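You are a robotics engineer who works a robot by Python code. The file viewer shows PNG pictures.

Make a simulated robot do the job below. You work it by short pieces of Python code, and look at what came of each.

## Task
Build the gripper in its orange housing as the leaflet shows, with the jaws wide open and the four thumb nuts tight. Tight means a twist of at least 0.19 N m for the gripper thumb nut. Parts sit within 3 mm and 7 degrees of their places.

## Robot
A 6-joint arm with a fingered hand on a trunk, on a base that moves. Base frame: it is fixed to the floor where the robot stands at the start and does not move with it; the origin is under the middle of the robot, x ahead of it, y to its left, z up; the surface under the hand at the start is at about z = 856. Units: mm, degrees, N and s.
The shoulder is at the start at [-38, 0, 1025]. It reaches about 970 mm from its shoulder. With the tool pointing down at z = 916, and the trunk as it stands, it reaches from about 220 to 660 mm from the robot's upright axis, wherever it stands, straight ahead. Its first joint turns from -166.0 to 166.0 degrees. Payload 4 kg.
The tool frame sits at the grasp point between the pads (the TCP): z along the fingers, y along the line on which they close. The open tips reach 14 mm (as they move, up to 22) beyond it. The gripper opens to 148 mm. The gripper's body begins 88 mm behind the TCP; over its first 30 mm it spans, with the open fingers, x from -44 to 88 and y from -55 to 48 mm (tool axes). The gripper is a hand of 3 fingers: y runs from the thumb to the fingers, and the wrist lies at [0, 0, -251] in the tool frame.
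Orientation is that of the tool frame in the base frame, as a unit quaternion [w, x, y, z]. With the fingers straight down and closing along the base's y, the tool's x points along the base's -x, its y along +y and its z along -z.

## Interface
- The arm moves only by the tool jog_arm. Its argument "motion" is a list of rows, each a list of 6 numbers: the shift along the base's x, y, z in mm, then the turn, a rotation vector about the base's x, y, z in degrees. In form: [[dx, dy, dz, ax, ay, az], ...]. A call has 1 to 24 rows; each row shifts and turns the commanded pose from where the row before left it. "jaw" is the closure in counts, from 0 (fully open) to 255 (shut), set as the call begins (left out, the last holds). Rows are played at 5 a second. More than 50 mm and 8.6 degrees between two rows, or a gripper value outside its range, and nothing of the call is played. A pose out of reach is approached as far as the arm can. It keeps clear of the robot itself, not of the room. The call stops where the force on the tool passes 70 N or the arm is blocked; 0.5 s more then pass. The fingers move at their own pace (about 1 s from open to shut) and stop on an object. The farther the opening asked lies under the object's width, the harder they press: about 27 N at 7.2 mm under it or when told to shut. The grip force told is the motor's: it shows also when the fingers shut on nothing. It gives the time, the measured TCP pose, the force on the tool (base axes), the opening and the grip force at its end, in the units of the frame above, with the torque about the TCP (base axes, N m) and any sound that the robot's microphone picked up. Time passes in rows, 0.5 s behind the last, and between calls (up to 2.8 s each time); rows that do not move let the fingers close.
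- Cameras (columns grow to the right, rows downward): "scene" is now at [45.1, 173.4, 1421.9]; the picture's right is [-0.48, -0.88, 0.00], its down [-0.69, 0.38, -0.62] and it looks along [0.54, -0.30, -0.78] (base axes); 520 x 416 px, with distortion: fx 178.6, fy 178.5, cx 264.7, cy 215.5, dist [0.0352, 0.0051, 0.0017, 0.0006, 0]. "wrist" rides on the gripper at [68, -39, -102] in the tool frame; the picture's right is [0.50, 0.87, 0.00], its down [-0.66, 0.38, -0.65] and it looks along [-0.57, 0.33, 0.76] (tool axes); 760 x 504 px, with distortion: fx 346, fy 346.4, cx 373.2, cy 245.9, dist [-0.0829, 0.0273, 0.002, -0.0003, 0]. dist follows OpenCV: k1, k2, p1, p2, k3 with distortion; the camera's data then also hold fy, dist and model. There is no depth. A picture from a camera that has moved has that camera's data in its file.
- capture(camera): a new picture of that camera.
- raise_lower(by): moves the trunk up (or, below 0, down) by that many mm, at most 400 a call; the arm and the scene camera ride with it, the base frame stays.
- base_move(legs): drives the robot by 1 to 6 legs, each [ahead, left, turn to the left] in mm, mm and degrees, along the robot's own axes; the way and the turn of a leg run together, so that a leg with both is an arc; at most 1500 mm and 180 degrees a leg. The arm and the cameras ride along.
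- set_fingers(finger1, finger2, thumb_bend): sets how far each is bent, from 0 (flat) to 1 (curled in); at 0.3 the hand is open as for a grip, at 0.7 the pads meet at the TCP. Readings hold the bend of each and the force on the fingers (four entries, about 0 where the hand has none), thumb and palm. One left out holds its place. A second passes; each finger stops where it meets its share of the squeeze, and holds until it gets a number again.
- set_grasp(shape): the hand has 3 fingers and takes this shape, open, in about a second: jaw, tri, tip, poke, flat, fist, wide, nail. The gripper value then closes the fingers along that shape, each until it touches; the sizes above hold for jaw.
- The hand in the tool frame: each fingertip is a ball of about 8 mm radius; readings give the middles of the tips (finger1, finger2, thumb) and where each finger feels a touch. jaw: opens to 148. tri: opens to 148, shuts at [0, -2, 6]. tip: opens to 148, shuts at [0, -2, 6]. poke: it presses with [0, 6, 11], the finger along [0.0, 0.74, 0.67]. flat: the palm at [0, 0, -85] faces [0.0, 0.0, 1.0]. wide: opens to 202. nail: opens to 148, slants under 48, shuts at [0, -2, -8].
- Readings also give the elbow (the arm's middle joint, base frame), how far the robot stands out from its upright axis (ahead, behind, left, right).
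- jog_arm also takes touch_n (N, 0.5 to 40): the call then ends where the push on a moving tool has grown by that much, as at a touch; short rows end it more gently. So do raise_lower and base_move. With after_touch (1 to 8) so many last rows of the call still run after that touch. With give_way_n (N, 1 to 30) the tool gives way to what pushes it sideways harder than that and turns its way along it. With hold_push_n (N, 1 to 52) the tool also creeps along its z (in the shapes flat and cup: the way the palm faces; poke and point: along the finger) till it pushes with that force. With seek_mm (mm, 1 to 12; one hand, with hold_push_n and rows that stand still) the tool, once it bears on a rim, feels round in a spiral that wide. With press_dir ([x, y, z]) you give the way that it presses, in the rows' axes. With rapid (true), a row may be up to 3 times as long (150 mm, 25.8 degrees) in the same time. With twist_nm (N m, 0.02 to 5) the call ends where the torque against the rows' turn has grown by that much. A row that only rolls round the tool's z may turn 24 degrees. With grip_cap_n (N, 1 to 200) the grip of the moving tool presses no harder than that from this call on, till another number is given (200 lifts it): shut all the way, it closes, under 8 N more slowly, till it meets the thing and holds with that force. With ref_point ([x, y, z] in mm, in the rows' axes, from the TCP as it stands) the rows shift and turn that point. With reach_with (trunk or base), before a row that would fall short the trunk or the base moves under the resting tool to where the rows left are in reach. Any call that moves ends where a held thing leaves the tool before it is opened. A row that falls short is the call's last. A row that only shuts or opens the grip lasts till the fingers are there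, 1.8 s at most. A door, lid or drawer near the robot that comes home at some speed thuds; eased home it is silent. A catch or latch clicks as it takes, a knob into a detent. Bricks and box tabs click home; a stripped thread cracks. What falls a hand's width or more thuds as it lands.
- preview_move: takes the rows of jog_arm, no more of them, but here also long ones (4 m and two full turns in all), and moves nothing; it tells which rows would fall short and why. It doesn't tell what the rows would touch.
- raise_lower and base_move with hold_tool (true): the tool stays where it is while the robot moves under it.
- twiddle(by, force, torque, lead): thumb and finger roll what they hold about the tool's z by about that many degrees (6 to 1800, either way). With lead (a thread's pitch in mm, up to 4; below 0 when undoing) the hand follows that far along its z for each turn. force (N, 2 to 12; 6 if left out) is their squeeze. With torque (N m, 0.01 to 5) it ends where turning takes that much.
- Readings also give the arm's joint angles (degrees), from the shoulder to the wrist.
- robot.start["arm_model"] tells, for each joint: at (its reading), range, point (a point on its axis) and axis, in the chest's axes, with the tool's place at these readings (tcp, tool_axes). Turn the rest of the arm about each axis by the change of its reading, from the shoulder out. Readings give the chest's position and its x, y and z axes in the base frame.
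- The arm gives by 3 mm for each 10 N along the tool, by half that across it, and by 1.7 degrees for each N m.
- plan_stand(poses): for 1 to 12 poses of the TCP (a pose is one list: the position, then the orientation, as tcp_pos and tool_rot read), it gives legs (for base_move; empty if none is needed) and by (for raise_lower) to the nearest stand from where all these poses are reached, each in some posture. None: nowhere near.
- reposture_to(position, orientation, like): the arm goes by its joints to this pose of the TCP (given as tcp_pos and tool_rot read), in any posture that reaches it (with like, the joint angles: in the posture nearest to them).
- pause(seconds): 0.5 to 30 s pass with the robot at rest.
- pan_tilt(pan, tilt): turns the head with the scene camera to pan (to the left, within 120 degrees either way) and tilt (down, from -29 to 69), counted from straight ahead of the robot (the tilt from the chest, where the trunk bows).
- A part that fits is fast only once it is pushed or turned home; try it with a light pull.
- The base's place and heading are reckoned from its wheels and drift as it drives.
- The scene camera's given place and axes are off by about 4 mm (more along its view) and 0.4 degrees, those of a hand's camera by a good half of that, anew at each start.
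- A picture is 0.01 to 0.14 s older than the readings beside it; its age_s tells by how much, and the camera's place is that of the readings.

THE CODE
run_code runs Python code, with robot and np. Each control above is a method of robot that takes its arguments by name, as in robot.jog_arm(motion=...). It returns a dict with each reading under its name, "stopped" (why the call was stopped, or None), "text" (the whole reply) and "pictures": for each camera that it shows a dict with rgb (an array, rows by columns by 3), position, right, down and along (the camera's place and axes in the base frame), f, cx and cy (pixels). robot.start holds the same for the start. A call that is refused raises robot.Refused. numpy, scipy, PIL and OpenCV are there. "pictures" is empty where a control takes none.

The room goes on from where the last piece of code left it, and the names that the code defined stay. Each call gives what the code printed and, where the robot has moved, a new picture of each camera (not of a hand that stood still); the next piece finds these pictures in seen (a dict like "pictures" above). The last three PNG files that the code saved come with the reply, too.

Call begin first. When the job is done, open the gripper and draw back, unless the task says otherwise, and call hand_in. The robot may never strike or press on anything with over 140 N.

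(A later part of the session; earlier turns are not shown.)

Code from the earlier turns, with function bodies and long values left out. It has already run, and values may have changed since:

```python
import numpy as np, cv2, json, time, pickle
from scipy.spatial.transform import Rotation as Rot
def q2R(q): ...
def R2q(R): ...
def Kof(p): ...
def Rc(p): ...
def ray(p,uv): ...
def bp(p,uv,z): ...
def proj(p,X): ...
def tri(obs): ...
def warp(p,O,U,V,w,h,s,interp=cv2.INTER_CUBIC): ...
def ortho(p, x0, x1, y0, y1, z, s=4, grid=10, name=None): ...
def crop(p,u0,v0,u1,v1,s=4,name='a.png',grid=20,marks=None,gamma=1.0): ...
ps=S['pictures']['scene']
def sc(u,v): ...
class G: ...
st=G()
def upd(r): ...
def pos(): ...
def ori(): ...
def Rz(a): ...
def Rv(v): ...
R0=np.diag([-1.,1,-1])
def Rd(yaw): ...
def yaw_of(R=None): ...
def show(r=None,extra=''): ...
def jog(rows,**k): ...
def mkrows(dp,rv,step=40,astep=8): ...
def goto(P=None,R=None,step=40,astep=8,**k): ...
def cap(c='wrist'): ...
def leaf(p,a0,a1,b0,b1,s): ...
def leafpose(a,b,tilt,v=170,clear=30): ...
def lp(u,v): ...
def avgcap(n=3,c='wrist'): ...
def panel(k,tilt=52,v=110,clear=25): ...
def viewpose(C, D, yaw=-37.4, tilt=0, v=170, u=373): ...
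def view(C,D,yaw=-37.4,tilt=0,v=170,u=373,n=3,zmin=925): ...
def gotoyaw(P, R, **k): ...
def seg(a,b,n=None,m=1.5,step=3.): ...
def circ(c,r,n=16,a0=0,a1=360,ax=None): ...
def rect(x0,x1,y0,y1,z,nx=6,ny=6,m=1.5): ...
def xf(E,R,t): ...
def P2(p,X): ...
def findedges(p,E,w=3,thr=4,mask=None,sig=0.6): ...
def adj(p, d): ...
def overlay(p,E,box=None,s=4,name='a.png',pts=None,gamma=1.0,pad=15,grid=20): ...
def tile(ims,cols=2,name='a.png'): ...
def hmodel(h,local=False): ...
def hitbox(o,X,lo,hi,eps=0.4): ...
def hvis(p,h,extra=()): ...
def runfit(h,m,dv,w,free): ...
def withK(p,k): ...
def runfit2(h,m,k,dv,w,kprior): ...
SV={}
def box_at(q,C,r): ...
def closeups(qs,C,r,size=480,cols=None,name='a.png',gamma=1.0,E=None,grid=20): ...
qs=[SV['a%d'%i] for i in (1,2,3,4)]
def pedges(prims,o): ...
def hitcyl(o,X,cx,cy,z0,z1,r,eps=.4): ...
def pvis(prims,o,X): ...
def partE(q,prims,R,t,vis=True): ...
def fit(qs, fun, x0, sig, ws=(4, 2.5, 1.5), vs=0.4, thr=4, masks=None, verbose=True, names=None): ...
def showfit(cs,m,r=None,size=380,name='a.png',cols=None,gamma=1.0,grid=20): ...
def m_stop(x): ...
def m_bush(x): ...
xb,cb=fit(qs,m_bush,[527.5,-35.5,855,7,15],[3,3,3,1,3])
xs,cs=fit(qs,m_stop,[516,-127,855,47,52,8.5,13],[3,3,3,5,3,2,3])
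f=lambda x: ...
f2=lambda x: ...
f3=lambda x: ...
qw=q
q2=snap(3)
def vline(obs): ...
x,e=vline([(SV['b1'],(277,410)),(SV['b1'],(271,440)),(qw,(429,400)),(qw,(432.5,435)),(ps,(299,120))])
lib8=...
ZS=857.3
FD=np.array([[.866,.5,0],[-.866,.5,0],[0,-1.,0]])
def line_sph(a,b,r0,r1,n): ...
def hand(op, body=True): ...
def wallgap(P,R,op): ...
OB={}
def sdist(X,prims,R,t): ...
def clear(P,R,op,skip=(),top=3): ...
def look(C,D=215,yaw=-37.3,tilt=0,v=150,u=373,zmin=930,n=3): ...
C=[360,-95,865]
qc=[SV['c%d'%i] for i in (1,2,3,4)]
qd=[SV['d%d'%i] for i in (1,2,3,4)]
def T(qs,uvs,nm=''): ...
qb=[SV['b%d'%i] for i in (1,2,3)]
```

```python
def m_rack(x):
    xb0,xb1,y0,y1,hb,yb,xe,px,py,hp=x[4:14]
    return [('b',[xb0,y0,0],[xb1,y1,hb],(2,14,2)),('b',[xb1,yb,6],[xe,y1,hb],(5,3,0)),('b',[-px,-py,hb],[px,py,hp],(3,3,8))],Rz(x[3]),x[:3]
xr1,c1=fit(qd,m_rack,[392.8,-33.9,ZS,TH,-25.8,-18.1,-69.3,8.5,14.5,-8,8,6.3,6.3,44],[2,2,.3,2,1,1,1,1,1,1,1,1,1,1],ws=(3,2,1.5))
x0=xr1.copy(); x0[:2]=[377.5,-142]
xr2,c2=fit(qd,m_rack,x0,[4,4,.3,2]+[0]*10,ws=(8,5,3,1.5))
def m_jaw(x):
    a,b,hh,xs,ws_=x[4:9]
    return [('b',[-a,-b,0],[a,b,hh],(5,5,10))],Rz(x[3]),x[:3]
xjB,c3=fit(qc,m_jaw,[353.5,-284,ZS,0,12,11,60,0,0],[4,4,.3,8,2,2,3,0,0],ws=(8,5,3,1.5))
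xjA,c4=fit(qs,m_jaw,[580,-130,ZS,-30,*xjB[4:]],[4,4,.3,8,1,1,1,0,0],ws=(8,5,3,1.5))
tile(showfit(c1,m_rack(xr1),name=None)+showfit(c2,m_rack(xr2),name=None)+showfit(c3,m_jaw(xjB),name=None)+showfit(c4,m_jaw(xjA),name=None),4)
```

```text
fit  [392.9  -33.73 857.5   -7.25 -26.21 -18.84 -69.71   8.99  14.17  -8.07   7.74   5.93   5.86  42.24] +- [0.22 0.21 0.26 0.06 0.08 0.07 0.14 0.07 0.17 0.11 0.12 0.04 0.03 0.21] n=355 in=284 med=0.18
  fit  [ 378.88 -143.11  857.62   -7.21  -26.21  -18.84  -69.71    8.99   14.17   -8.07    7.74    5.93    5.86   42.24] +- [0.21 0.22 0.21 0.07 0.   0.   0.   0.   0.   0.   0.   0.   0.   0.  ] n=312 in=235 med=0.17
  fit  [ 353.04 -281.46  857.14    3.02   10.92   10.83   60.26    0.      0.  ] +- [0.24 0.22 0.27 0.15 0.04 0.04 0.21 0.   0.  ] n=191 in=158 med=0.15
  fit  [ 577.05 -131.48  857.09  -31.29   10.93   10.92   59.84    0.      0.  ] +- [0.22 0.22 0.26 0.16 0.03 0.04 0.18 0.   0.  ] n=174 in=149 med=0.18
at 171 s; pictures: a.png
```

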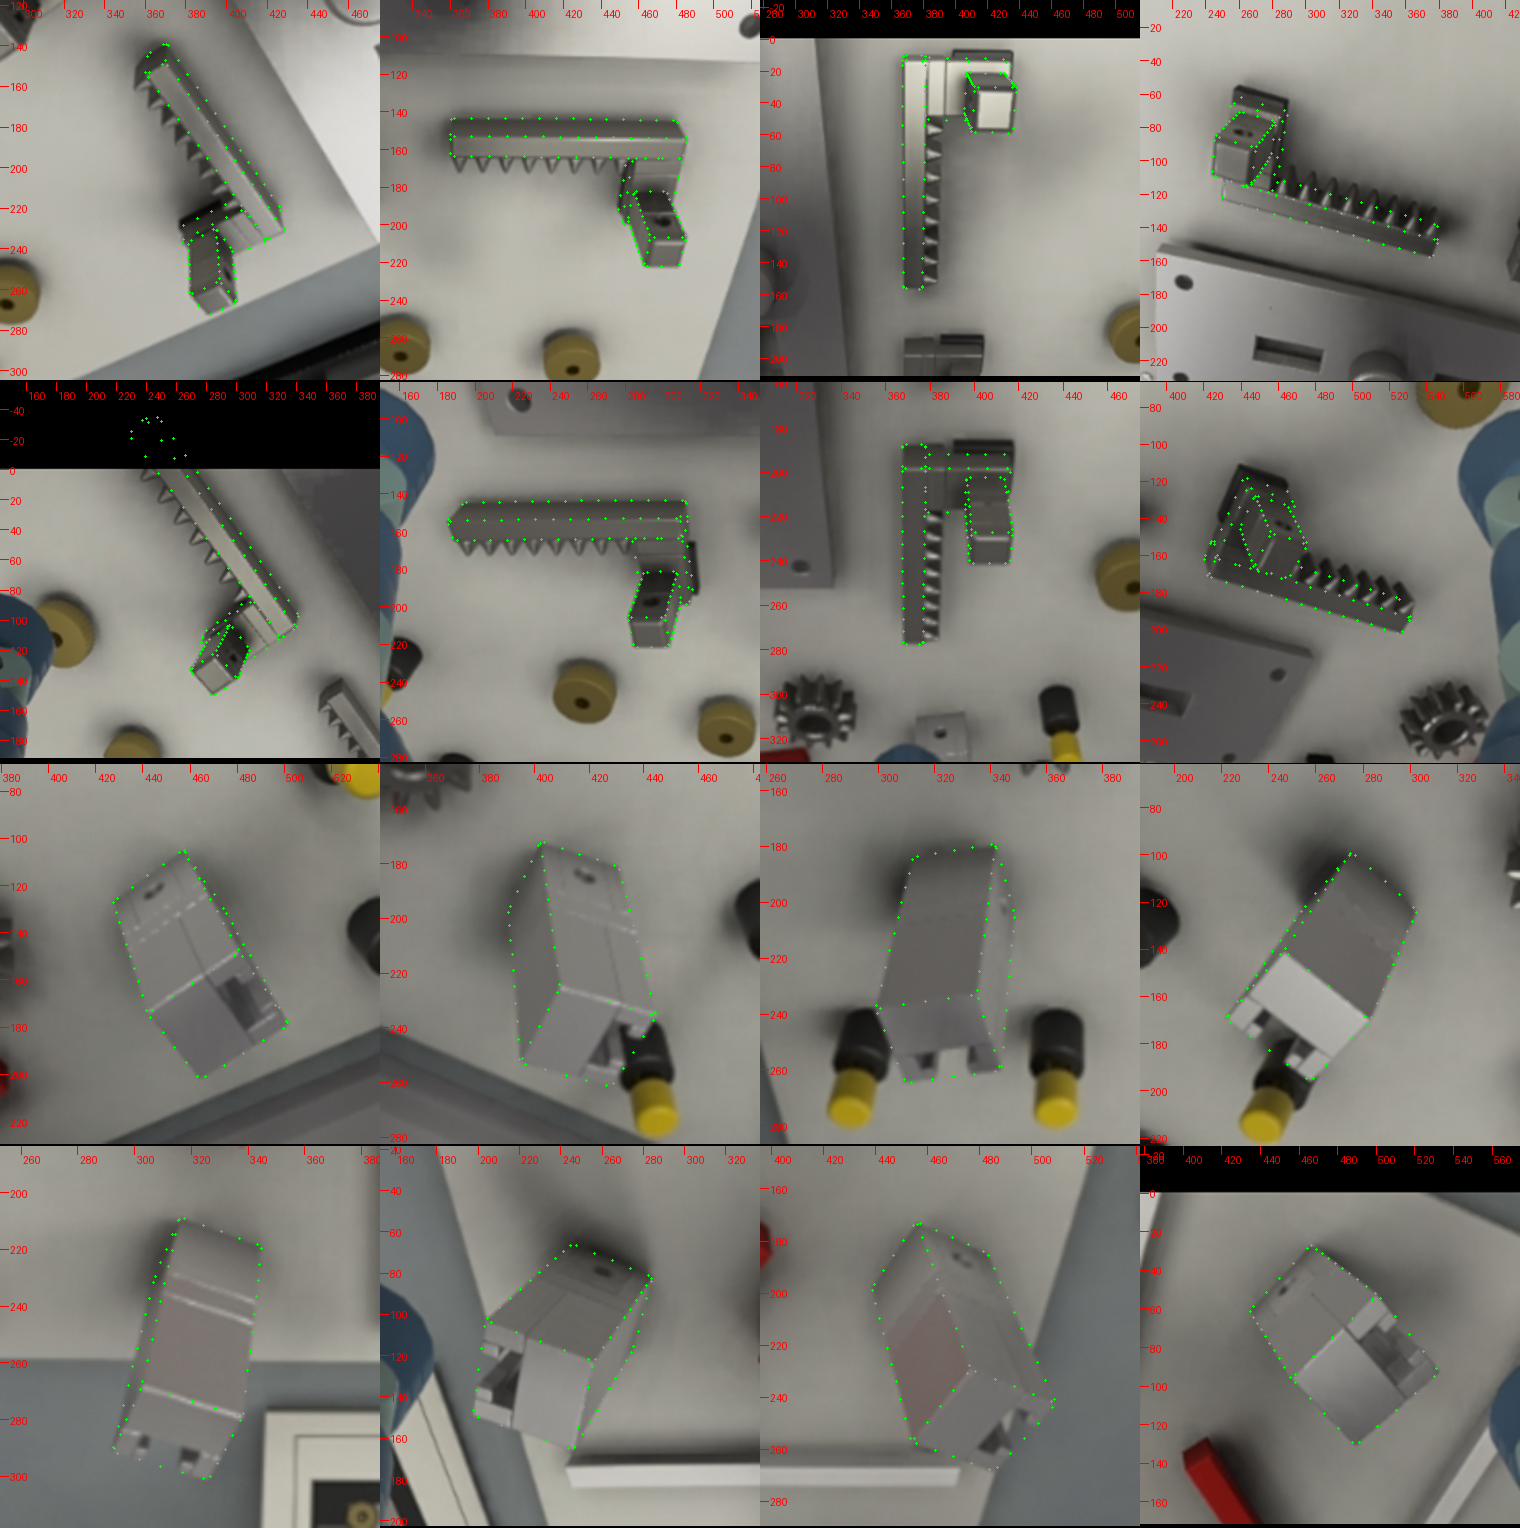

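```python
def m_pad(x):
    w,t,hh,nl,nw,tt,tw=x[4:11]
    return [('b',[0,-w,0],[t,w,hh],(2,7,8)),('b',[-nl,-nw,0],[0,nw,hh],(2,0,0)),('b',[-nl-tt,-tw,0],[-nl,tw,hh],(1,5,8))],Rz(x[3]),x[:3]
def m_cyl(x): return [('c',0,0,0,x[4],x[3],(24,24,4))],np.eye(3),x[:3]
def m_nut(x): return [('c',0,0,0,x[4],x[3],(28,28,4)),('e',circ([0,0,x[4]],x[5],12))],np.eye(3),x[:3]
def m_cover(x):
    W,L,t,sx,sy0,sy1,hr,kr,kh=x[4:13]
    return [('b',[-W,-L,0],[W,L,t],(10,24,0)),('e',rect(-sx,sx,sy0,sy1,t,4,8)),('e',rect(-sx,sx,-sy1,-sy0,t,4,8)),('c',0,0,t,kh,kr,(24,24,4))]+[('e',circ([a*25,b*84,t],hr,10)) for a in (1,-1) for b in (1,-1)],Rz(x[3]),x[:3]
def m_stack(x):
    r0,h0,r1,h1,h2=x[3:8]
    return [('c',0,0,0,h0,r0,(20,20,4)),('c',0,0,h1,h2,r1,(0,24,6))],np.eye(3),x[:3]
xpB,c1=fit(qc,m_pad,[261,-213,ZS,180,11,6,29,4.5,3,3,6.5],[4,4,.3,10,1,1,2,1,1,1,1],ws=(8,5,3,1.5),thr=3)
xpA,c2=fit(qb,m_pad,[552,-258,ZS,-130,*xpB[4:]],[4,4,.3,10]+[0]*7,ws=(8,5,3,1.5),thr=3)
xsB,c3=fit(qc,m_stop,[264,-293,ZS,3,*xs[4:]],[4,4,.3,10,0,0,0],ws=(8,5,3,1.5))
xcv,c4=fit(qd,m_cover,[299.5,-81,ZS,TH,36,95,6,6.5,26,56,3.6,13,22],[4,4,.3,2,1,1,2,1,2,2,1,1,4],ws=(6,4,2.5,1.5))
NUT=[]
for qq,c in ((qs,[476,-58]),(qs,[458,-134]),(qb+qc[:3],[428.8,-191]),(qb,[495.3,-229.2])):
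    x,c5=fit(qq,m_nut,[*c,ZS,12,14.5,3],[3,3,.3,1,2,1],ws=(5,3,1.5)); NUT.append(x)
STK={}
for nm,qq,x0 in (('fit1',qb,[472.4,-273,ZS,9,11,7,18,34]),('fit2',qb,[465.8,-327,ZS,9,11,7,18,34]),('sens',qb,[538.6,-307.4,ZS,10.5,11,8,12,40]),('pin1',qb[1:]+qc,[402,-265,ZS,7.5,18,6,20,33]),('pin2',qb[1:]+qc,[396,-319.5,ZS,7.5,18,6,20,33])):
    x,c6=fit(qq,m_stack,x0,[3,3,.3,1,3,1,0,3],ws=(5,3,1.5),names=nm); STK[nm]=x
tile(showfit(c1[:2],m_pad(xpB),name=None,gamma=.6)+showfit(c2[1:],m_pad(xpA),name=None,gamma=.6)+showfit(c3[:1],m_stop(xsB),name=None)+showfit(c4[1:2],m_cover(xcv),r=105,name=None)+showfit(c5[:1],m_nut(NUT[3]),name=None)+showfit(c6[1:2],m_stack(x),name=None),4)
```

```text
fit  [ 258.28 -210.83  857.37  181.4    10.62    6.4    29.03    7.91    2.97    0.01    6.31] +- [0.21 0.21 0.27 0.15 0.04 0.06 0.22 0.06 0.11 0.05 0.04] n=341 in=253 med=0.18
  fit  [ 555.64 -257.78  857.22 -121.16   10.62    6.4    29.03    7.91    2.97    0.01    6.31] +- [0.27 0.24 0.25 0.27 0.   0.   0.   0.   0.   0.   0.  ] n=227 in=176 med=0.31
  fit  [ 263.69 -293.33  857.48    4.43   50.      9.31   12.71] +- [0.21 0.21 0.22 0.09 0.   0.   0.  ] n=209 in=198 med=0.10
  fit  [297.84 -83.4  857.47  -6.45  36.1   94.56  11.43   6.67  22.87  55.29   2.87  12.36  20.16] +- [0.21 0.21 0.25 0.03 0.06 0.11 0.26 0.04 0.11 0.11 0.07 0.05 0.36] n=399 in=241 med=0.34
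  fit  [474.52 -61.98 857.22  11.99  14.03   2.52] +- [0.22 0.22 0.26 0.04 0.24 0.08] n=134 in=97 med=0.21
  fit  [ 456.71 -135.85  857.12   11.98   14.84    3.09] +- [0.23 0.22 0.26 0.04 0.2  0.04] n=215 in=160 med=0.25
  fit  [ 428.86 -190.77  857.44   11.88   14.9     3.02] +- [0.25 0.22 0.27 0.04 0.32 0.04] n=161 in=116 med=0.19
  fit  [ 495.24 -229.26  857.25   11.96   15.36    3.08] +- [0.25 0.24 0.28 0.04 0.34 0.04] n=161 in=129 med=0.16
  fit fit1 [ 472.17 -273.5   857.43    9.2     0.17    7.     18.     34.  ] +- [0.24 0.26 0.28 0.05 0.24 1.   0.   3.  ] n=89 in=79 med=0.06
  fit fit2 [ 465.14 -328.04  857.47    9.14   12.77    7.     18.     34.  ] +- [0.24 0.3  0.28 0.05 0.2  1.   0.   3.  ] n=85 in=81 med=0.08
  fit sens [ 538.53 -307.31  857.39   10.59   12.54    7.81   12.     39.99] +- [0.27 0.29 0.28 0.05 0.22 0.09 0.   3.  ] n=115 in=94 med=0.15
  fit pin1 [ 403.41 -264.21  857.94    7.72   16.08    5.77   20.     34.09] +- [0.19 0.18 0.23 0.03 0.19 0.02 0.   0.13] n=371 in=320 med=0.16
  fit pin2 [ 396.36 -318.67  857.96    7.71   15.76    5.71   20.     33.98] +- [0.19 0.2  0.23 0.03 0.15 0.03 0.   0.12] n=350 in=306 med=0.13
at 171 s; pictures: a.png
```

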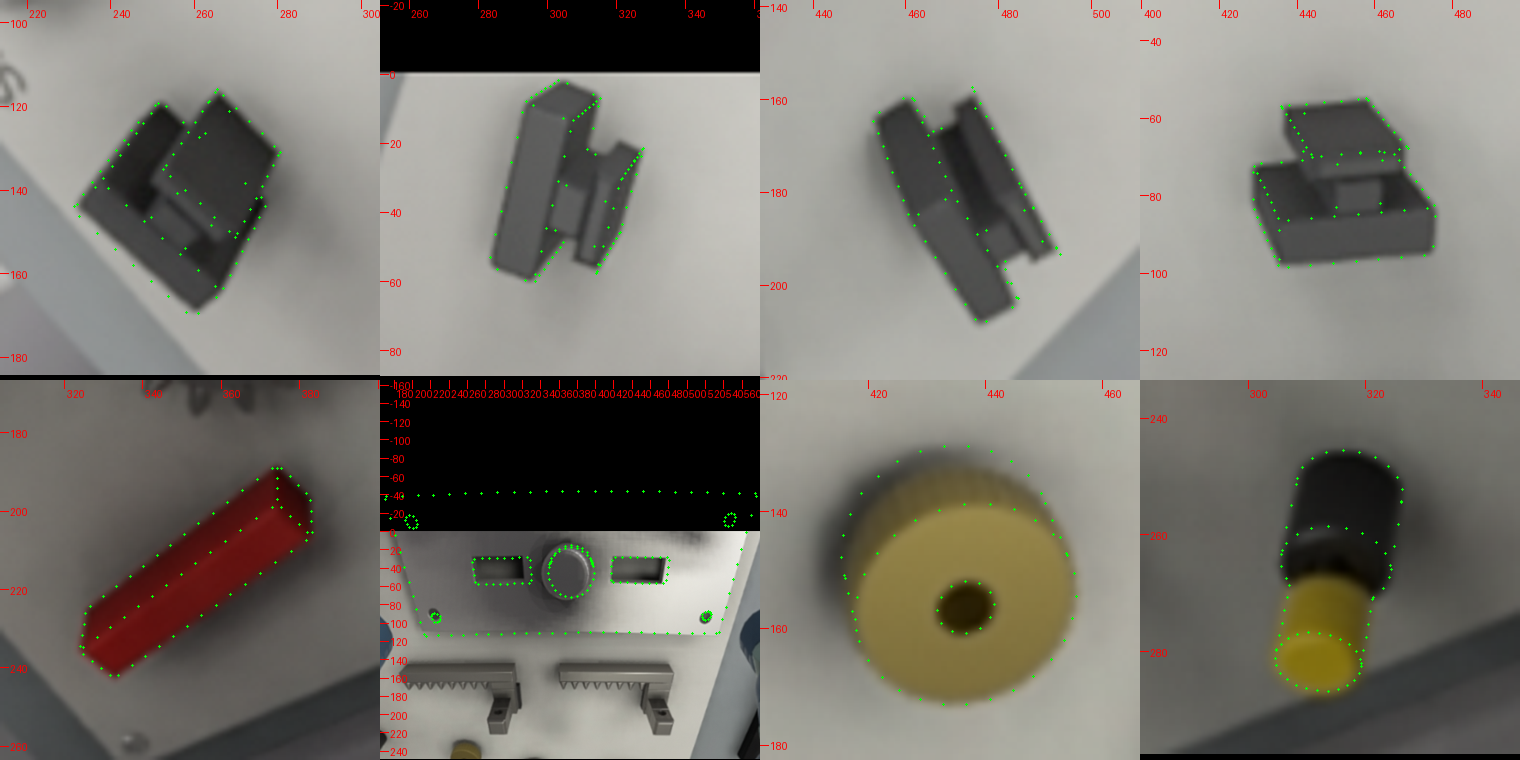

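```python
import inspect
lib9=r'''
def J(op): return int(np.clip(round(255*(1-op/148.)),0,255))
def wait(n=2,**k): return jog([[0]*6]*n,**k)
def rotv(Ra,Rb): return np.degrees(Rot.from_matrix(Ra@Rb.T).as_rotvec())
def posefun(prims,R,t,c=(0,0,0)):
    # 6 values: shift, and turn about the part's point c
    c=np.array(c,float); t=np.array(t,float)
    def f(x):
        Rn=Rv(x[3:6])@R; return prims,Rn,t+R@c-Rn@c+x[:3]
    return f
def seepart(q,m,sig=(2,2,.4,0,0,3),ws=(5,3,1.5),c=(0,0,0),mask=None,thr=4,verbose=True):
    f=posefun(*m,c=c); x,cs=fit([q],f,np.zeros(6),sig,ws=ws,vs=0,masks=[fingermask(q,-4) if mask is None else mask],thr=thr,verbose=verbose); return f(x)
def totool(q,m): return m[0],q['R'].T@m[1],q['R'].T@(m[2]-q['P'])
def tobase(q,m): return m[0],q['R']@m[1],q['R']@m[2]+q['P']
PLACED={}; st.held=None; st.extra=[]; st.hide=None
STUDS=[('c',a*25,b*84,0,21.2,2.95,(0,0,6)) for a in (1,-1) for b in (1,-1)]
def ref(c):
    E=hmodel(H); v=hvis(c,H)
    if st.hide is not None: v&=~st.hide(hmodel(H,True))
    for m in st.extra:
        e,w=partE(c,*m); E=np.vstack([E,e]); v=np.r_[v,w]
    ms=list(PLACED.values())+([tobase(c,st.held)] if st.held is not None else [])
    for m in ms:
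        if any(m is e for e in st.extra): continue
        o=m[1].T@(c['position']-m[2]); v&=pvis(m[0],o,(E[:,:3]-m[2])@m[1])
    return E,v
def loc(n=1,verbose=False,ws=(3,2,1.5)): return locate(snap(n),ref,verbose=verbose,ws=ws)
rng=np.random.default_rng(1)
def servo(err,tol=.3,tolz=.7,tola=.35,n=14,verbose=True):
    # err() -> (shift, rotvec) still to go
    cum=np.zeros(6); est=[]; log=[]
    for i in range(n):
        dp,rv=err(); e=np.r_[dp,rv]; log.append(round(float(np.hypot(*dp[:2])),2))
        k=1+max(0,i-n/2)*.15
        if (np.hypot(*dp[:2])<tol*k and abs(dp[2])<tolz*k and np.linalg.norm(rv)<tola*k) or i==n-1: break
        if np.linalg.norm(dp)>3 or np.linalg.norm(rv)>2: est=[]; tgt=cum+e
        else:
            est.append(cum+e); tgt=np.mean(est[-5:],0)
            if len(est)>1: tgt=tgt+np.r_[rng.normal(0,.12,2),rng.normal(0,.2),rng.normal(0,.1,2),0]
        d=tgt-cum; r=jog(mkrows(d[:3],d[3:],10,4)); cum=tgt
        if r['stopped']: show(); break
    if verbose: print('  servo',log,'left',e)
    return e
def safe(P,R,op=None,skip=(),lim=1.):
    c=clear(P,R,st.r['opening'] if op is None else op,skip)
    assert c[0][1]>lim,c
    return c
def travel(P,R,z=990,step=35,**k):
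    # up, across, down
    p=pos(); P=np.array(P,float)
    if p[2]<z-2: goto([p[0],p[1],z],None,step=20,**k)
    r=gotoyaw(np.array([P[0],P[1],max(z,P[2])]),R,step=step,**k)
    if P[2]<z and not r['stopped']: r=goto(P,R,step=20,**k)
    if r['stopped']: show(); raise RuntimeError('stopped')
    return wait(1)
def zoom(q,ms,box=(250,110,490,290),s=4,name='a.png',gamma=1.0,refs=False):
    Es=[np.zeros((0,6))]
    for m in ms:
        E,v=partE(q,*m); Es.append(E[v])
    if refs:
        E,v=ref(q); Es.append(E[v])
    E=np.vstack(Es)
    if len(E)==0: return crop(q,*box,s=s,name=name,gamma=gamma)
    return overlay(q,E,box=box,s=s,name=name,gamma=gamma)
def inh(m):
    R=RH.T@m[1]; return 'h %s yaw %.2f tilt %s'%(b2h(m[2]),np.degrees(np.arctan2(R[1,0]-R[0,1],R[0,0]+R[1,1])),np.degrees(R[:2,2]))
'''
open('lib9.py','w').write(lib9); exec(lib9)
def cyl(x,y,r,h): return [('c',0,0,0,h,r)],np.eye(3),np.array([x,y,ZS])
xs[2]=ZS; xsB[2]=ZS
OB.update(stopA=m_stop(xs),stopB=m_stop(xsB),bush=m_bush(xb),rack1=m_rack(xr1),rack2=m_rack(xr2),jawA=m_jaw(xjA),jawB=m_jaw(xjB),pinion=cyl(300.8,-253.6,17.5,14),
  padA=([('b',[-8,-11,0],[6.4,11,29])],Rz(xpA[3]),xpA[:3]),padB=([('b',[-8,-11,0],[6.4,11,29])],Rz(xpB[3]),xpB[:3]),cover=([('b',[-36,-95,0],[36,95,12]),('c',0,0,0,30,12.5)],Rz(xcv[3]),xcv[:3]),
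  bar1=([('b',[-39,-4,0],[39,4,10])],RH,np.array([567,-78,ZS])),bar2=([('b',[-39,-4,0],[39,4,10])],RH,np.array([551,-199,ZS])))
for i,x in enumerate(NUT): OB['nut%d'%(i+1)]=cyl(x[0],x[1],12,15)
for k,x in STK.items(): OB[k]=cyl(x[0],x[1],x[3],41 if k=='sens' else 35)
OB['housing']=([('b',[-36,-95,-42],[-26.4,95,0]),('b',[26.4,-95,-42],[36,95,0]),('b',[-36,-95,-42],[36,-66.3,0]),('b',[-36,66.3,-42],[36,95,0]),('b',[-36,-95,-42],[36,95,-15.6]),('b',[-11.6,22.8,-16],[11.6,55.7,-10]),('b',[-11.6,-55.7,-16],[11.6,-22.8,-10]),('b',[36,-62,-42],[74,62,-10]),('b',[-55,-125,-46],[85,125,-41]),('b',[-18,-122,-46],[18,122,-25])],RH,OH)
OB['studs']=([('c',a*25,b*84,0,22,3) for a in (1,-1) for b in (1,-1)],RH,OH)
for yaw in (44.5,-135.5):
    R=Rd(yaw); P=xs[:3]+R@np.array([0,4.6,0])+[0,0,20]; print(yaw,clear(P,R,31,skip=('stopA',),top=4))
for yaw,y in ((TH,-61),(TH,61),(TH-180,61)):
    R=Rd(yaw); P=h2b([0,y,18])+R@np.array([0,4.6,0]); print('place',yaw,y,clear(P,R,20))
for yaw in (4.4,-175.6):
    R=Rd(yaw); P=xsB[:3]+R@np.array([0,4.6,0])+[0,0,20]; print(yaw,clear(P,R,31,skip=('stopB',),top=4))
```

```text
44.5 [('sheet', 2.7), ('nut2', 3.9), ('bar1', 11.3), ('jawA', 17.4)]
-135.5 [('jawA', -12.5), ('sheet', 2.7), ('bar2', 20.1), ('nut2', 26.2)]
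place -7.336 -61 [('housing', 0.7), ('studs', 11.5), ('sheet', 46.1)]
place -7.336 61 [('studs', -9.0), ('housing', 0.7), ('sheet', 46.1)]
place -187.336 61 [('housing', 0.7), ('studs', 11.5), ('sheet', 46.1)]
4.4 [('wall', -17.8), ('pinion', -3.5), ('sheet', 2.7), ('jawB', 22.2)]
-175.6 [('wall', -8.4), ('sheet', 2.7), ('pinion', 14.3), ('padB', 22.3)]
at 171 s; pictures: none, as the robot has not moved
```

```python
R=Rd(44.5); P=xs[:3]+R@np.array([0,4.6,0])+[0,0,42]
goto(pos()+[0,0,30]); wait(5,jaw=J(32))
print(safe(P,R,skip=('stopA',)))
travel(P,R); show(); print(st.r['fingertips'])
q=snap(2); m=seepart(q,OB['stopA'],sig=(2,2,1,0,0,2)); mt=totool(q,m); print(mt[2],rotv(mt[1],R0.T))
zoom(q,[m])
```

```text
[('nut2', 16.7), ('jawA', 17.4), ('bar1', 24.2)]
 t=184 P [508.6, -124.2, 897.6] yaw 44.2 z [0.004, -0.005, -1.0] F [-0.3, 0.3, -0.3] T [0.01, 0.0, -0.02] op 32.0 gf 0.1 ff [0.0, 0.0, 0.0, 0.0, 0.1, 0.1]  
[[20.1, 12.1, 5.0], [-19.5, 11.8, 6.3], [0.2, -24.0, 6.1]]
  fit  [ 0.61 -2.   -0.43  0.    0.   -0.78] +- [0.27 0.46 0.97 0.   0.   0.59] n=9 in=7 med=0.07
[-1.2  -8.75 41.39] [-0.38  0.02  0.48]
at 184 s; pictures: scene, wrist, a.png
```

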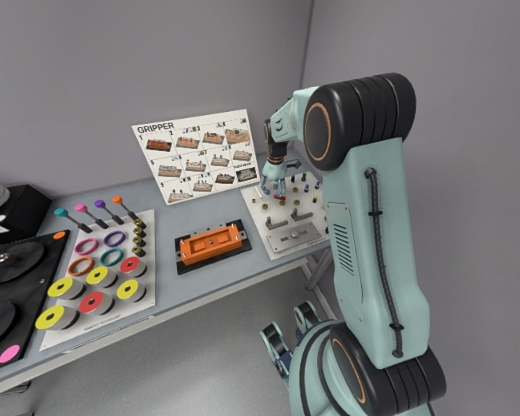

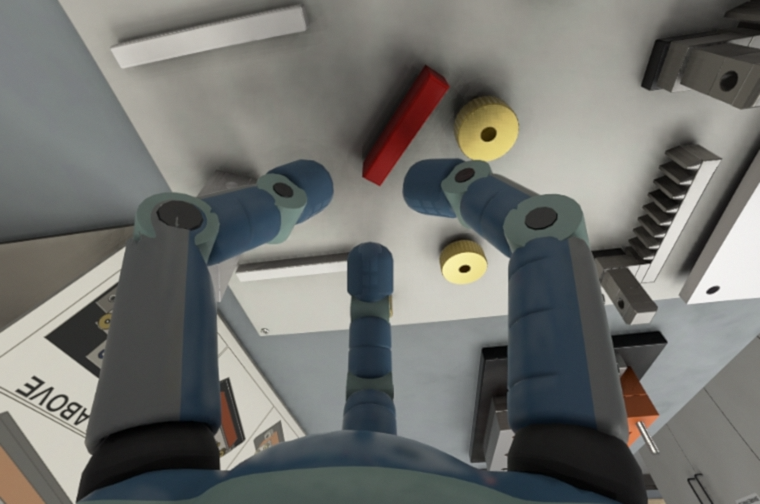

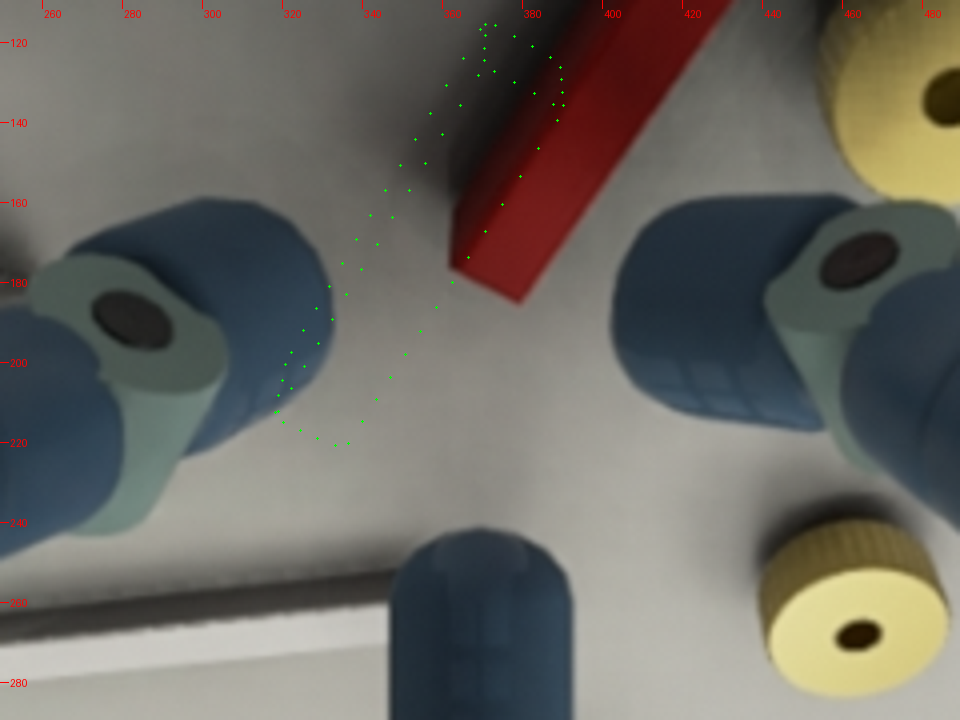

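```python
print(q['P'],pos(),q['position'],seen['wrist']['position'],xs)
zoom(q,[OB[k] for k in ('stopA','nut1','nut2','nut3','rack1','rack2','bar1','bar2','jawA','bush')],box=(0,0,760,380),s=2)
ortho(q,440,600,-200,-20,ZS+12.7,5,20,'b.png')
```

```text
[ 508.66 -124.08  898.2 ] [ 508.6 -124.2  897.6] [ 484.67 -200.68 1003.63] [ 486.9 -199.3 1001.3] [ 515.21 -127.7   857.3    44.53   50.      9.31   12.71]
at 184 s; pictures: a.png, b.png
```

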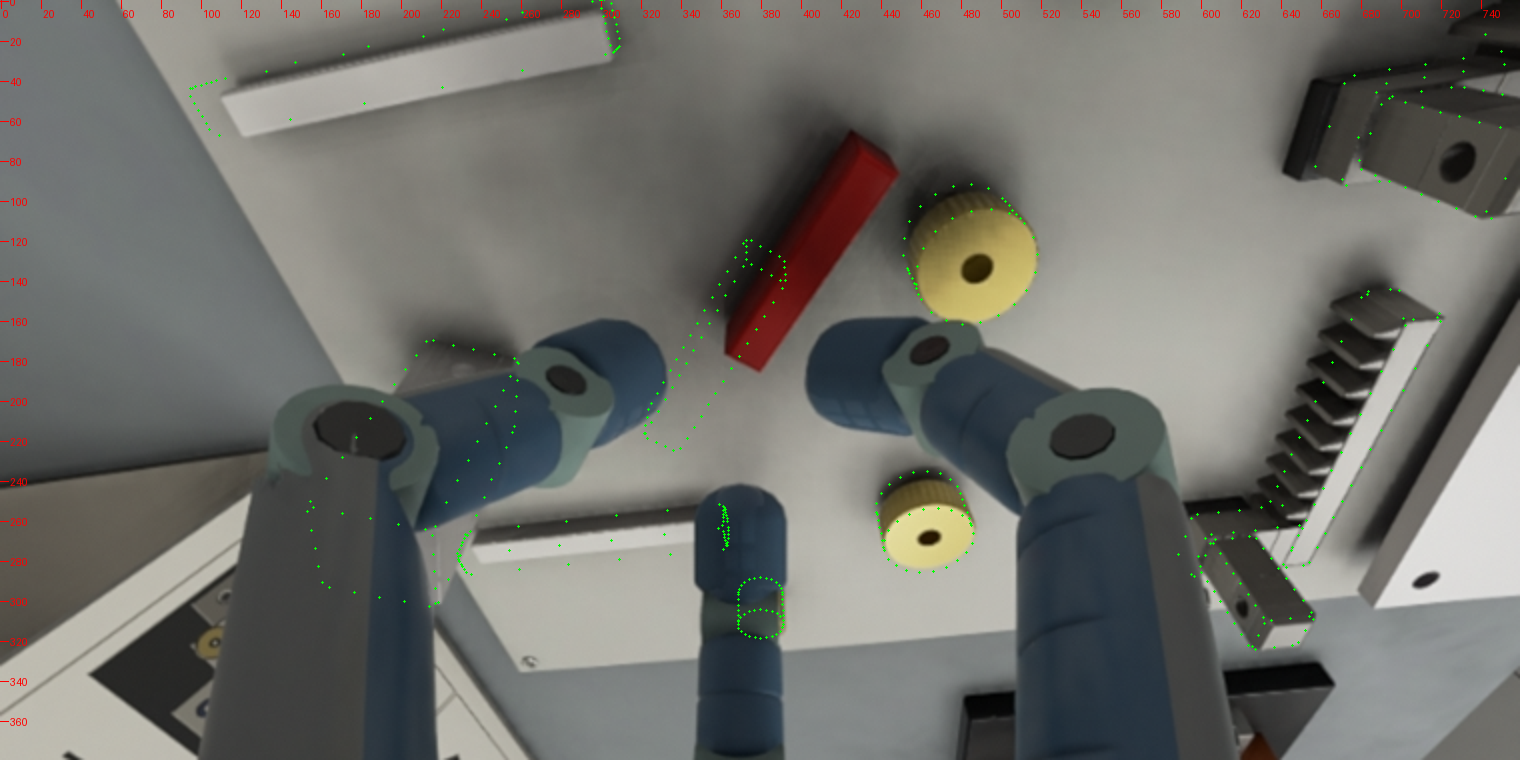

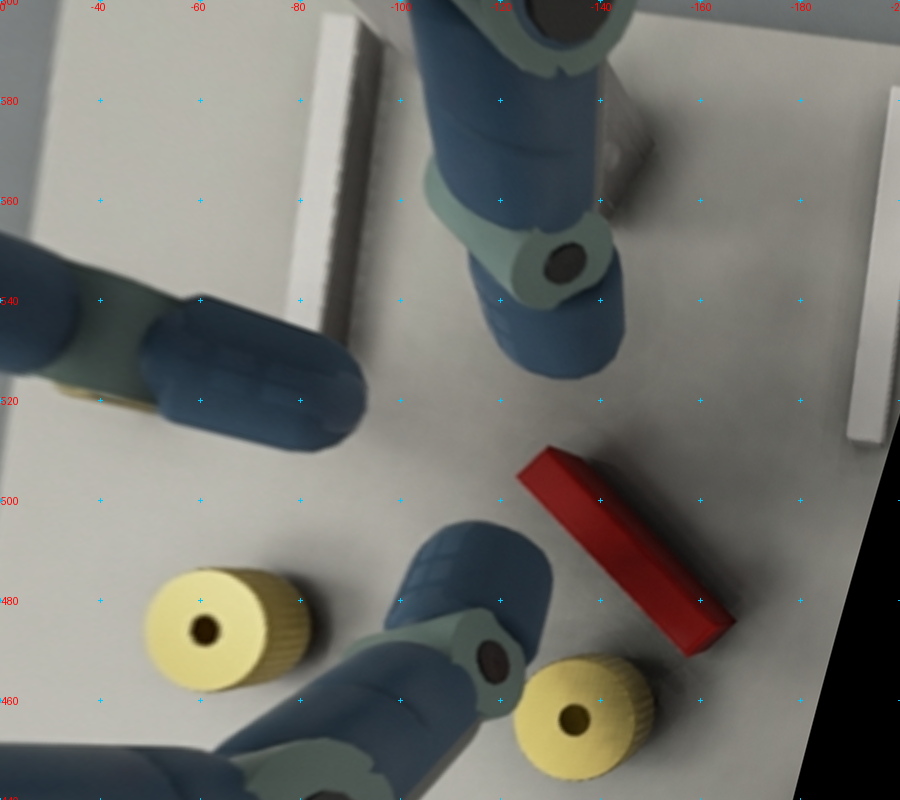

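```python
ims=[]
for k in ('b1','c3','c4','d1','d2','d3'):
    try: ims+=closeups([SV[k]],[505,-135,863],55,330,name=None,E=partE(SV[k],*OB['stopA'],vis=False))
    except Exception as e: print(k,e)
x,cs=fit([q],m_stop,[490,-144.5,ZS,46,*xs[4:]],[4,4,0,6,0,0,0],vs=0,ws=(8,5,3,1.5))
ims+=showfit(cs,m_stop(x),size=330,name=None)
s=seen['scene']; ims.append(crop(s,235,165,325,255,330/90,None))
tile(ims,4)
print(st.r['text'])
```

```text
fit  [ 489.87 -143.65  857.3    43.69   50.      9.31   12.71] +- [0.04 0.05 0.   0.13 0.   0.   0.  ] n=40 in=33 med=0.11
time: 183.5
tcp_pos: [508.6, -124.2, 897.6]
tool_rot: [0.001, -0.376, 0.927, -0.003]
contact_force: [-0.3, 0.3, -0.3]
mean force: [0.52, 0.04, -0.13]
ft_torque: [0.01, 0.0, -0.02]
opening: 32.0
grip_force: 0.1
shape: tip
bend: [0.62, 0.62, 0.61]
finger forces: [0.0, 0.0, 0.0, 0.0, 0.1, 0.1]
fingertips: [[20.1, 12.1, 5.0], [-19.5, 11.8, 6.3], [0.2, -24.0, 6.1]]
joint angles: [13.5, 25.2, 0.0, 87.3, 2.8, 56.6, -149.0]
elbow: [210.3, -42.9, 1303.1]
joints allow a turn about the tool's z of: [320.0, -20.0]
trunk travel left (down, up): [-175.0, 142.0]
robot x, y, heading: [-2.3, -0.4, -0.1]
stands out: [563.0, 313.0, 356.0, 260.0]
chest position: [-67.3, 0.7, 1030.1]
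chest axes: [[0.9823, 0.0, -0.1875], [0.0, 1.0, 0.0], [0.1875, 0.0, 0.9823]]
head pan, tilt: [-28.8, 51.8]
at 184 s; pictures: a.png
```

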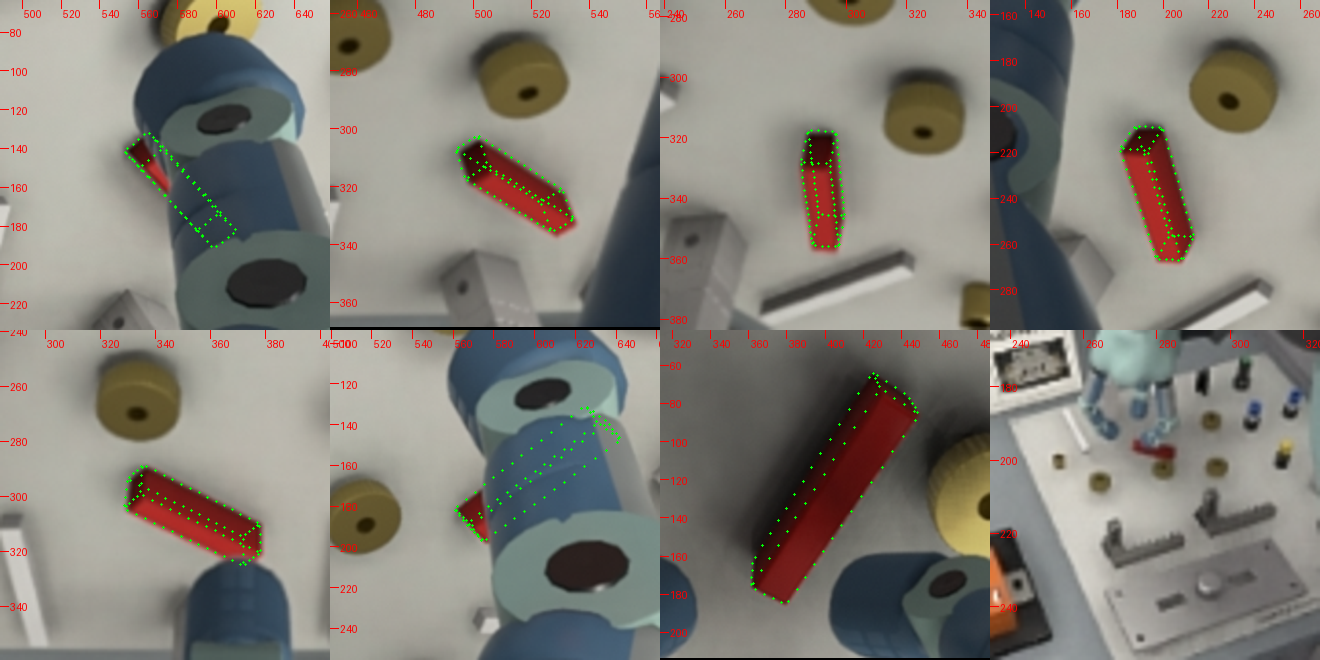

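```python
xs=x.copy(); OB['stopA']=m_stop(xs)
for yaw in (43.7,-136.3):
  for sx in (0,3,6,8):
    for op in (32,26):
      R=Rd(yaw); P=xs[:3]+R@np.array([0,4.6,0])+[0,0,20]+Rz(43.7)@np.array([sx,0,0]); print(yaw,sx,op,clear(P,R,op,skip=('stopA','sheet'),top=3))
```

```text
43.7 0 32 [('nut2', -10.7), ('bar2', 18.6), ('nut3', 28.0)]
43.7 0 26 [('nut2', -9.9), ('bar2', 20.6), ('nut3', 29.5)]
43.7 3 32 [('nut2', -11.4), ('bar2', 20.3), ('nut1', 28.5)]
43.7 3 26 [('nut2', -9.9), ('bar2', 22.2), ('nut1', 30.0)]
43.7 6 32 [('nut2', -11.4), ('bar2', 22.1), ('nut1', 27.9)]
43.7 6 26 [('nut2', -9.2), ('bar2', 24.0), ('nut1', 29.5)]
43.7 8 32 [('nut2', -10.8), ('bar2', 23.5), ('nut1', 27.5)]
43.7 8 26 [('nut2', -8.9), ('bar2', 25.2), ('nut1', 29.2)]
-136.3 0 32 [('nut2', -3.1), ('jawA', 1.4), ('bar2', 22.2)]
-136.3 0 26 [('nut2', -2.2), ('jawA', 2.9), ('bar2', 22.9)]
-136.3 3 32 [('jawA', -0.3), ('nut2', -0.2), ('bar2', 21.4)]
-136.3 3 26 [('nut2', 0.6), ('jawA', 1.1), ('bar2', 22.4)]
-136.3 6 32 [('jawA', -1.4), ('nut2', 2.7), ('bar2', 21.0)]
-136.3 6 26 [('jawA', -0.2), ('nut2', 3.4), ('bar2', 22.0)]
-136.3 8 32 [('jawA', -2.0), ('nut2', 4.7), ('bar2', 20.7)]
-136.3 8 26 [('jawA', -0.8), ('nut2', 5.3), ('bar2', 21.9)]
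at 184 s; pictures: none, as the robot has not moved
```

```python
res=[]
for dy in range(-16,17,4):
  for sx in (0,2,4,6,8):
    for op in (28,32,36):
      for c in (3,4.6,6):
        R=Rd(-136.3+dy); P=xs[:3]+R@np.array([0,c,0])+[0,0,21]+Rz(43.7)@np.array([sx,0,0])
        o=dict(clear(P,R,op,skip=('sheet',),top=30)); s_=o.pop('stopA'); k=min(o,key=o.get)
        if s_>1.5: res.append((o[k],k,s_,dy,sx,op,c))
res.sort(reverse=True)
for r in res[:12]: print(r)
```

```text
(2.9, 'nut2', 1.9, 8, 8, 28, 6)
(2.4, 'jawA', 1.8, 4, 8, 32, 3)
(2.1, 'nut2', 3.6, 8, 8, 32, 6)
(1.7, 'jawA', 3.5, 4, 8, 36, 3)
(1.6, 'nut2', 2.4, 8, 8, 32, 4.6)
(1.4, 'nut2', 5.3, 8, 8, 36, 6)
(1.3, 'nut2', 2.3, 4, 6, 32, 4.6)
(1.0, 'nut2', 4.2, 8, 8, 36, 4.6)
(0.9, 'jawA', 3.2, 4, 8, 32, 4.6)
(0.7, 'nut2', 2.9, 12, 8, 32, 6)
(0.7, 'nut2', 2.9, 8, 8, 36, 3)
(0.7, 'jawA', 3.8, 4, 6, 36, 4.6)
at 184 s; pictures: none, as the robot has not moved
```

```python
res=[]
ax=Rz(43.7)@np.array([0,1.,0]); ax2=Rz(43.7)@np.array([1.,0,0])
for dy in (0,4,8):
 for t1 in (0,-4):
  for t2 in (0,-3):
   for sx in (5,6,7):
    for op in (28,32):
      for c in (3,4.6,6):
        R=Rv(ax*t1+ax2*t2)@Rd(-136.3+dy); P=xs[:3]+R@np.array([0,c,-6])+[0,0,15]+ax2*sx
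        o=dict(clear(P,R,op,skip=('sheet',),top=30)); s_=o.pop('stopA'); k=min(o,key=o.get)
        if s_>1.5: res.append((o[k],k,o['jawA'],s_,dy,t1,t2,sx,op,c))
res.sort(reverse=True)
for r in res[:14]: print(r)
```

```text
(3.4, 'jawA', 3.4, 1.9, 0, -4, -3, 7, 28, 4.6)
(2.9, 'nut2', 3.8, 1.9, 0, -4, -3, 6, 28, 4.6)
(2.9, 'jawA', 2.9, 2.6, 4, 0, -3, 7, 28, 6)
(2.7, 'jawA', 2.7, 3.3, 0, -4, -3, 6, 28, 6)
(2.6, 'nut2', 4.6, 2.9, 4, -4, -3, 7, 28, 6)
(2.6, 'jawA', 2.6, 2.9, 0, -4, -3, 7, 32, 4.6)
(2.5, 'nut2', 3.0, 2.9, 0, -4, -3, 6, 32, 4.6)
(2.3, 'nut2', 3.2, 3.3, 0, -4, -3, 5, 28, 6)
(2.2, 'nut2', 5.9, 1.6, 4, -4, -3, 7, 28, 4.6)
(2.2, 'jawA', 2.2, 4.1, 4, 0, -3, 7, 32, 6)
(2.2, 'jawA', 2.2, 3.3, 0, -4, -3, 7, 28, 6)
(2.1, 'nut2', 3.9, 4.4, 4, -4, -3, 7, 32, 6)
(2.1, 'nut2', 3.2, 2.3, 4, 0, -3, 6, 28, 6)
(2.1, 'jawA', 2.1, 2.4, 4, -4, 0, 6, 28, 6)
at 184 s; pictures: none, as the robot has not moved
```

```python
for yaw in (133.7,):
  for op in (22,26):
    for sx in (15,17,19):
      R=Rd(yaw); P=xs[:3]+ax2*sx+[0,0,20]; print(yaw,op,sx,clear(P,R,op,skip=('sheet',),top=4))
for d in ([20,20],[15,30],[20,30],[10,35],[25,25]):
    P=xs[:3]+ax2*17+[0,0,20]+np.r_[d,0]
    c2=xs[:3]+np.r_[d,0]
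    print(d,clear(P,Rd(133.7),26,skip=('sheet','stopA'),top=2),clear(c2+Rd(43.7)@np.array([0,4.6,-20]),Rd(43.7),32,skip=('sheet','stopA'),top=2))
print(robot.preview_move(motion=[[0,0,60,0,0,0],[0,0,0,0,0,-135],[0,0,0,0,0,-135]])['text'])
```

```text
133.7 22 15 [('nut2', 0.1), ('stopA', 1.0), ('bar2', 21.7), ('jawA', 26.9)]
133.7 22 17 [('nut2', 1.8), ('stopA', 3.0), ('bar2', 22.7), ('jawA', 26.4)]
133.7 22 19 [('stopA', 3.5), ('nut2', 3.6), ('bar2', 23.9), ('bar1', 25.9)]
133.7 26 15 [('nut2', -1.1), ('stopA', 3.0), ('bar2', 20.0), ('jawA', 26.6)]
133.7 26 17 [('nut2', 0.6), ('stopA', 5.0), ('bar2', 21.1), ('bar1', 26.0)]
133.7 26 19 [('nut2', 2.4), ('stopA', 5.2), ('bar2', 22.2), ('bar1', 24.5)]
[20, 20] [('bar1', 6.3), ('jawA', 22.8)] [('nut2', 0.2), ('bar1', 10.5)]
[15, 30] [('bar1', -1.8), ('nut1', 13.1)] [('nut2', 2.1), ('bar1', 9.7)]
[20, 30] [('bar1', -2.4), ('nut1', 15.2)] [('nut2', 4.9), ('bar1', 5.3)]
[10, 35] [('bar1', -5.6), ('nut1', 7.2)] [('nut2', 3.6), ('nut1', 11.8)]
[25, 25] [('bar1', 1.3), ('jawA', 16.6)] [('bar1', 4.6), ('nut2', 5.7)]
every row is in reach
fingertips at the last pose, as now bent (base frame): [[516.0, -147.0, 954.0], [489.0, -119.0, 954.0], [528.0, -108.0, 954.0]]
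at 184 s; pictures: scene, wrist
```

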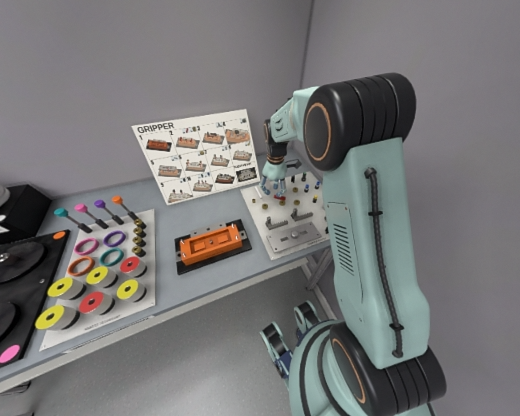

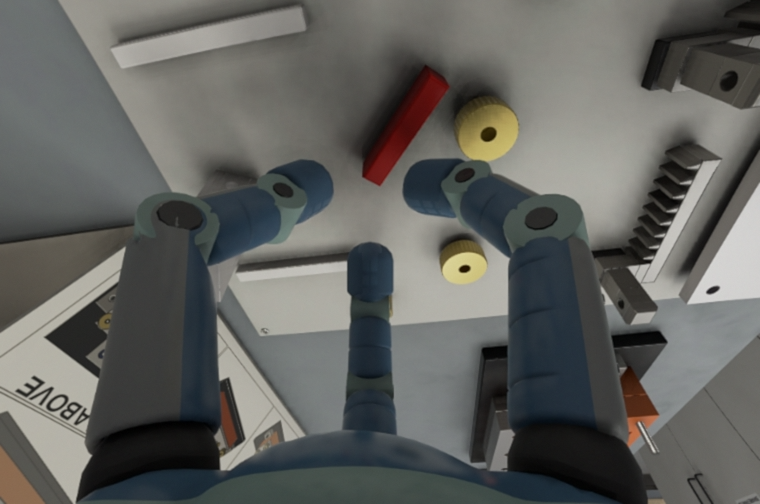

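```python
best=[]
for X in range(400,540,10):
  for Y in range(-200,-20,10):
    for yaw in (43.7,3,-37):
      best.append((clear([X,Y,ZS+16],Rd(yaw),16,skip=('sheet',),top=1)[0][1],X,Y,yaw))
best.sort(reverse=True); print(best[:4])
_,X,Y,yaw=best[0]
goto(pos()+[0,0,60],step=20); wait(5,jaw=J(16)); travel([X,Y,ZS+26],Rd(yaw),z=955); show(); print(st.r['fingertips'])
r=jog([[0,0,-1.5]]*10,touch_n=1.5); show(); print(r['text'])
for i in range(6):
    r=wait(3); q=snap(1); print(round(q['P'][2]-ZS,2),r['mean force'],r['finger forces'],r['fingertips'])
    jog([[0,0,-1 if i<2 else 1.5]])
```

```text
[(15.7, 420, -80, 43.7), (15.3, 430, -70, 43.7), (15.0, 430, -80, 43.7), (14.8, 420, -70, 43.7)]
 t=189 P [419.8, -79.5, 882.2] yaw 43.7 z [-0.002, -0.001, -1.0] F [-0.2, -0.3, 0.0] T [0.02, 0.01, 0.01] op 15.3 gf 0.1 ff [0.1, 0.1, 0.1, 0.1, 0.0, 0.0]  
[[14.2, 7.6, 6.0], [-14.4, 8.1, 6.4], [0.1, -16.2, 6.4]]
 t=191 P [418.5, -78.5, 871.0] yaw 43.7 z [0.0, 0.0, -1.0] F [-0.3, 0.4, 0.4] T [-0.03, -0.02, 0.01] op 15.4 gf 0.1 ff [0.3, 0.5, 0.1, 0.1, 0.0, 0.0] STOP:stopped in row 10: the force on the tool changed by as much as was asked; the commanded pose now lies on the row's line, as far along as the tool got 
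time: 191.4
tcp_pos: [418.5, -78.5, 871.0]
tool_rot: [0.0, -0.372, 0.928, 0.0]
contact_force: [-0.3, 0.4, 0.4]
ft_torque: [-0.03, -0.02, 0.01]
opening: 15.4
grip_force: 0.1
shape: tip
bend: [0.66, 0.66, 0.66]
finger forces: [0.3, 0.5, 0.1, 0.1, 0.0, 0.0]
fingertips: [[14.2, 7.6, 6.0], [-14.4, 8.1, 6.4], [0.1, -16.2, 6.4]]
touch: [-, [-11.3, 7.5, 14.8], -]
joint angles: [10.3, 15.2, 0.0, 110.5, 2.7, 43.8, -145.8]
elbow: [158.6, -24.9, 1346.4]
joints allow a turn about the tool's z of: [320.0, -20.0]
trunk travel left (down, up): [-175.0, 142.0]
robot x, y, heading: [-2.3, -0.4, -0.1]
stands out: [472.0, 313.0, 356.0, 260.0]
chest position: [-67.4, 0.7, 1030.1]
chest axes: [[0.9823, 0.0, -0.1874], [0.0, 1.0, 0.0], [0.1874, 0.0, 0.9823]]
head pan, tilt: [-28.8, 51.8]
stopped in row 10: the force on the tool changed by as much as was asked; the commanded pose now lies on the row's line, as far along as the tool got
13.93 [0.13, 0.33, 0.32] [0.1, 0.2, 0.0, 0.0, 0.0, 0.1] [[14.2, 7.6, 6.0], [-14.4, 8.1, 6.4], [0.1, -16.2, 6.4]]
13.76 [0.0, -0.04, 2.35] [1.5, 0.1, 0.1, 0.0, 0.9, 0.1] [[14.2, 7.6, 6.0], [-14.4, 8.1, 6.4], [0.1, -16.2, 6.4]]
13.67 [0.43, -0.01, 2.37] [0.4, 0.4, 0.0, 0.0, 1.6, 0.0] [[14.2, 7.6, 6.0], [-14.4, 8.1, 6.4], [0.1, -16.2, 6.4]]
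14.98 [0.16, 0.0, 0.13] [0.1, 0.1, 0.0, 0.1, 0.1, 0.0] [[14.2, 7.6, 6.0], [-14.4, 8.1, 6.4], [0.1, -16.2, 6.4]]
16.63 [0.16, -0.17, -0.14] [0.1, 0.0, 0.1, 0.0, 0.1, 0.1] [[14.2, 7.6, 6.0], [-14.4, 8.1, 6.4], [0.1, -16.2, 6.4]]
17.59 [-0.07, -0.13, 0.27] [0.1, 0.0, 0.0, 0.0, 0.0, 0.0] [[14.2, 7.6, 6.0], [-14.4, 8.1, 6.4], [0.1, -16.2, 6.4]]
at 199 s; pictures: scene, wrist
```

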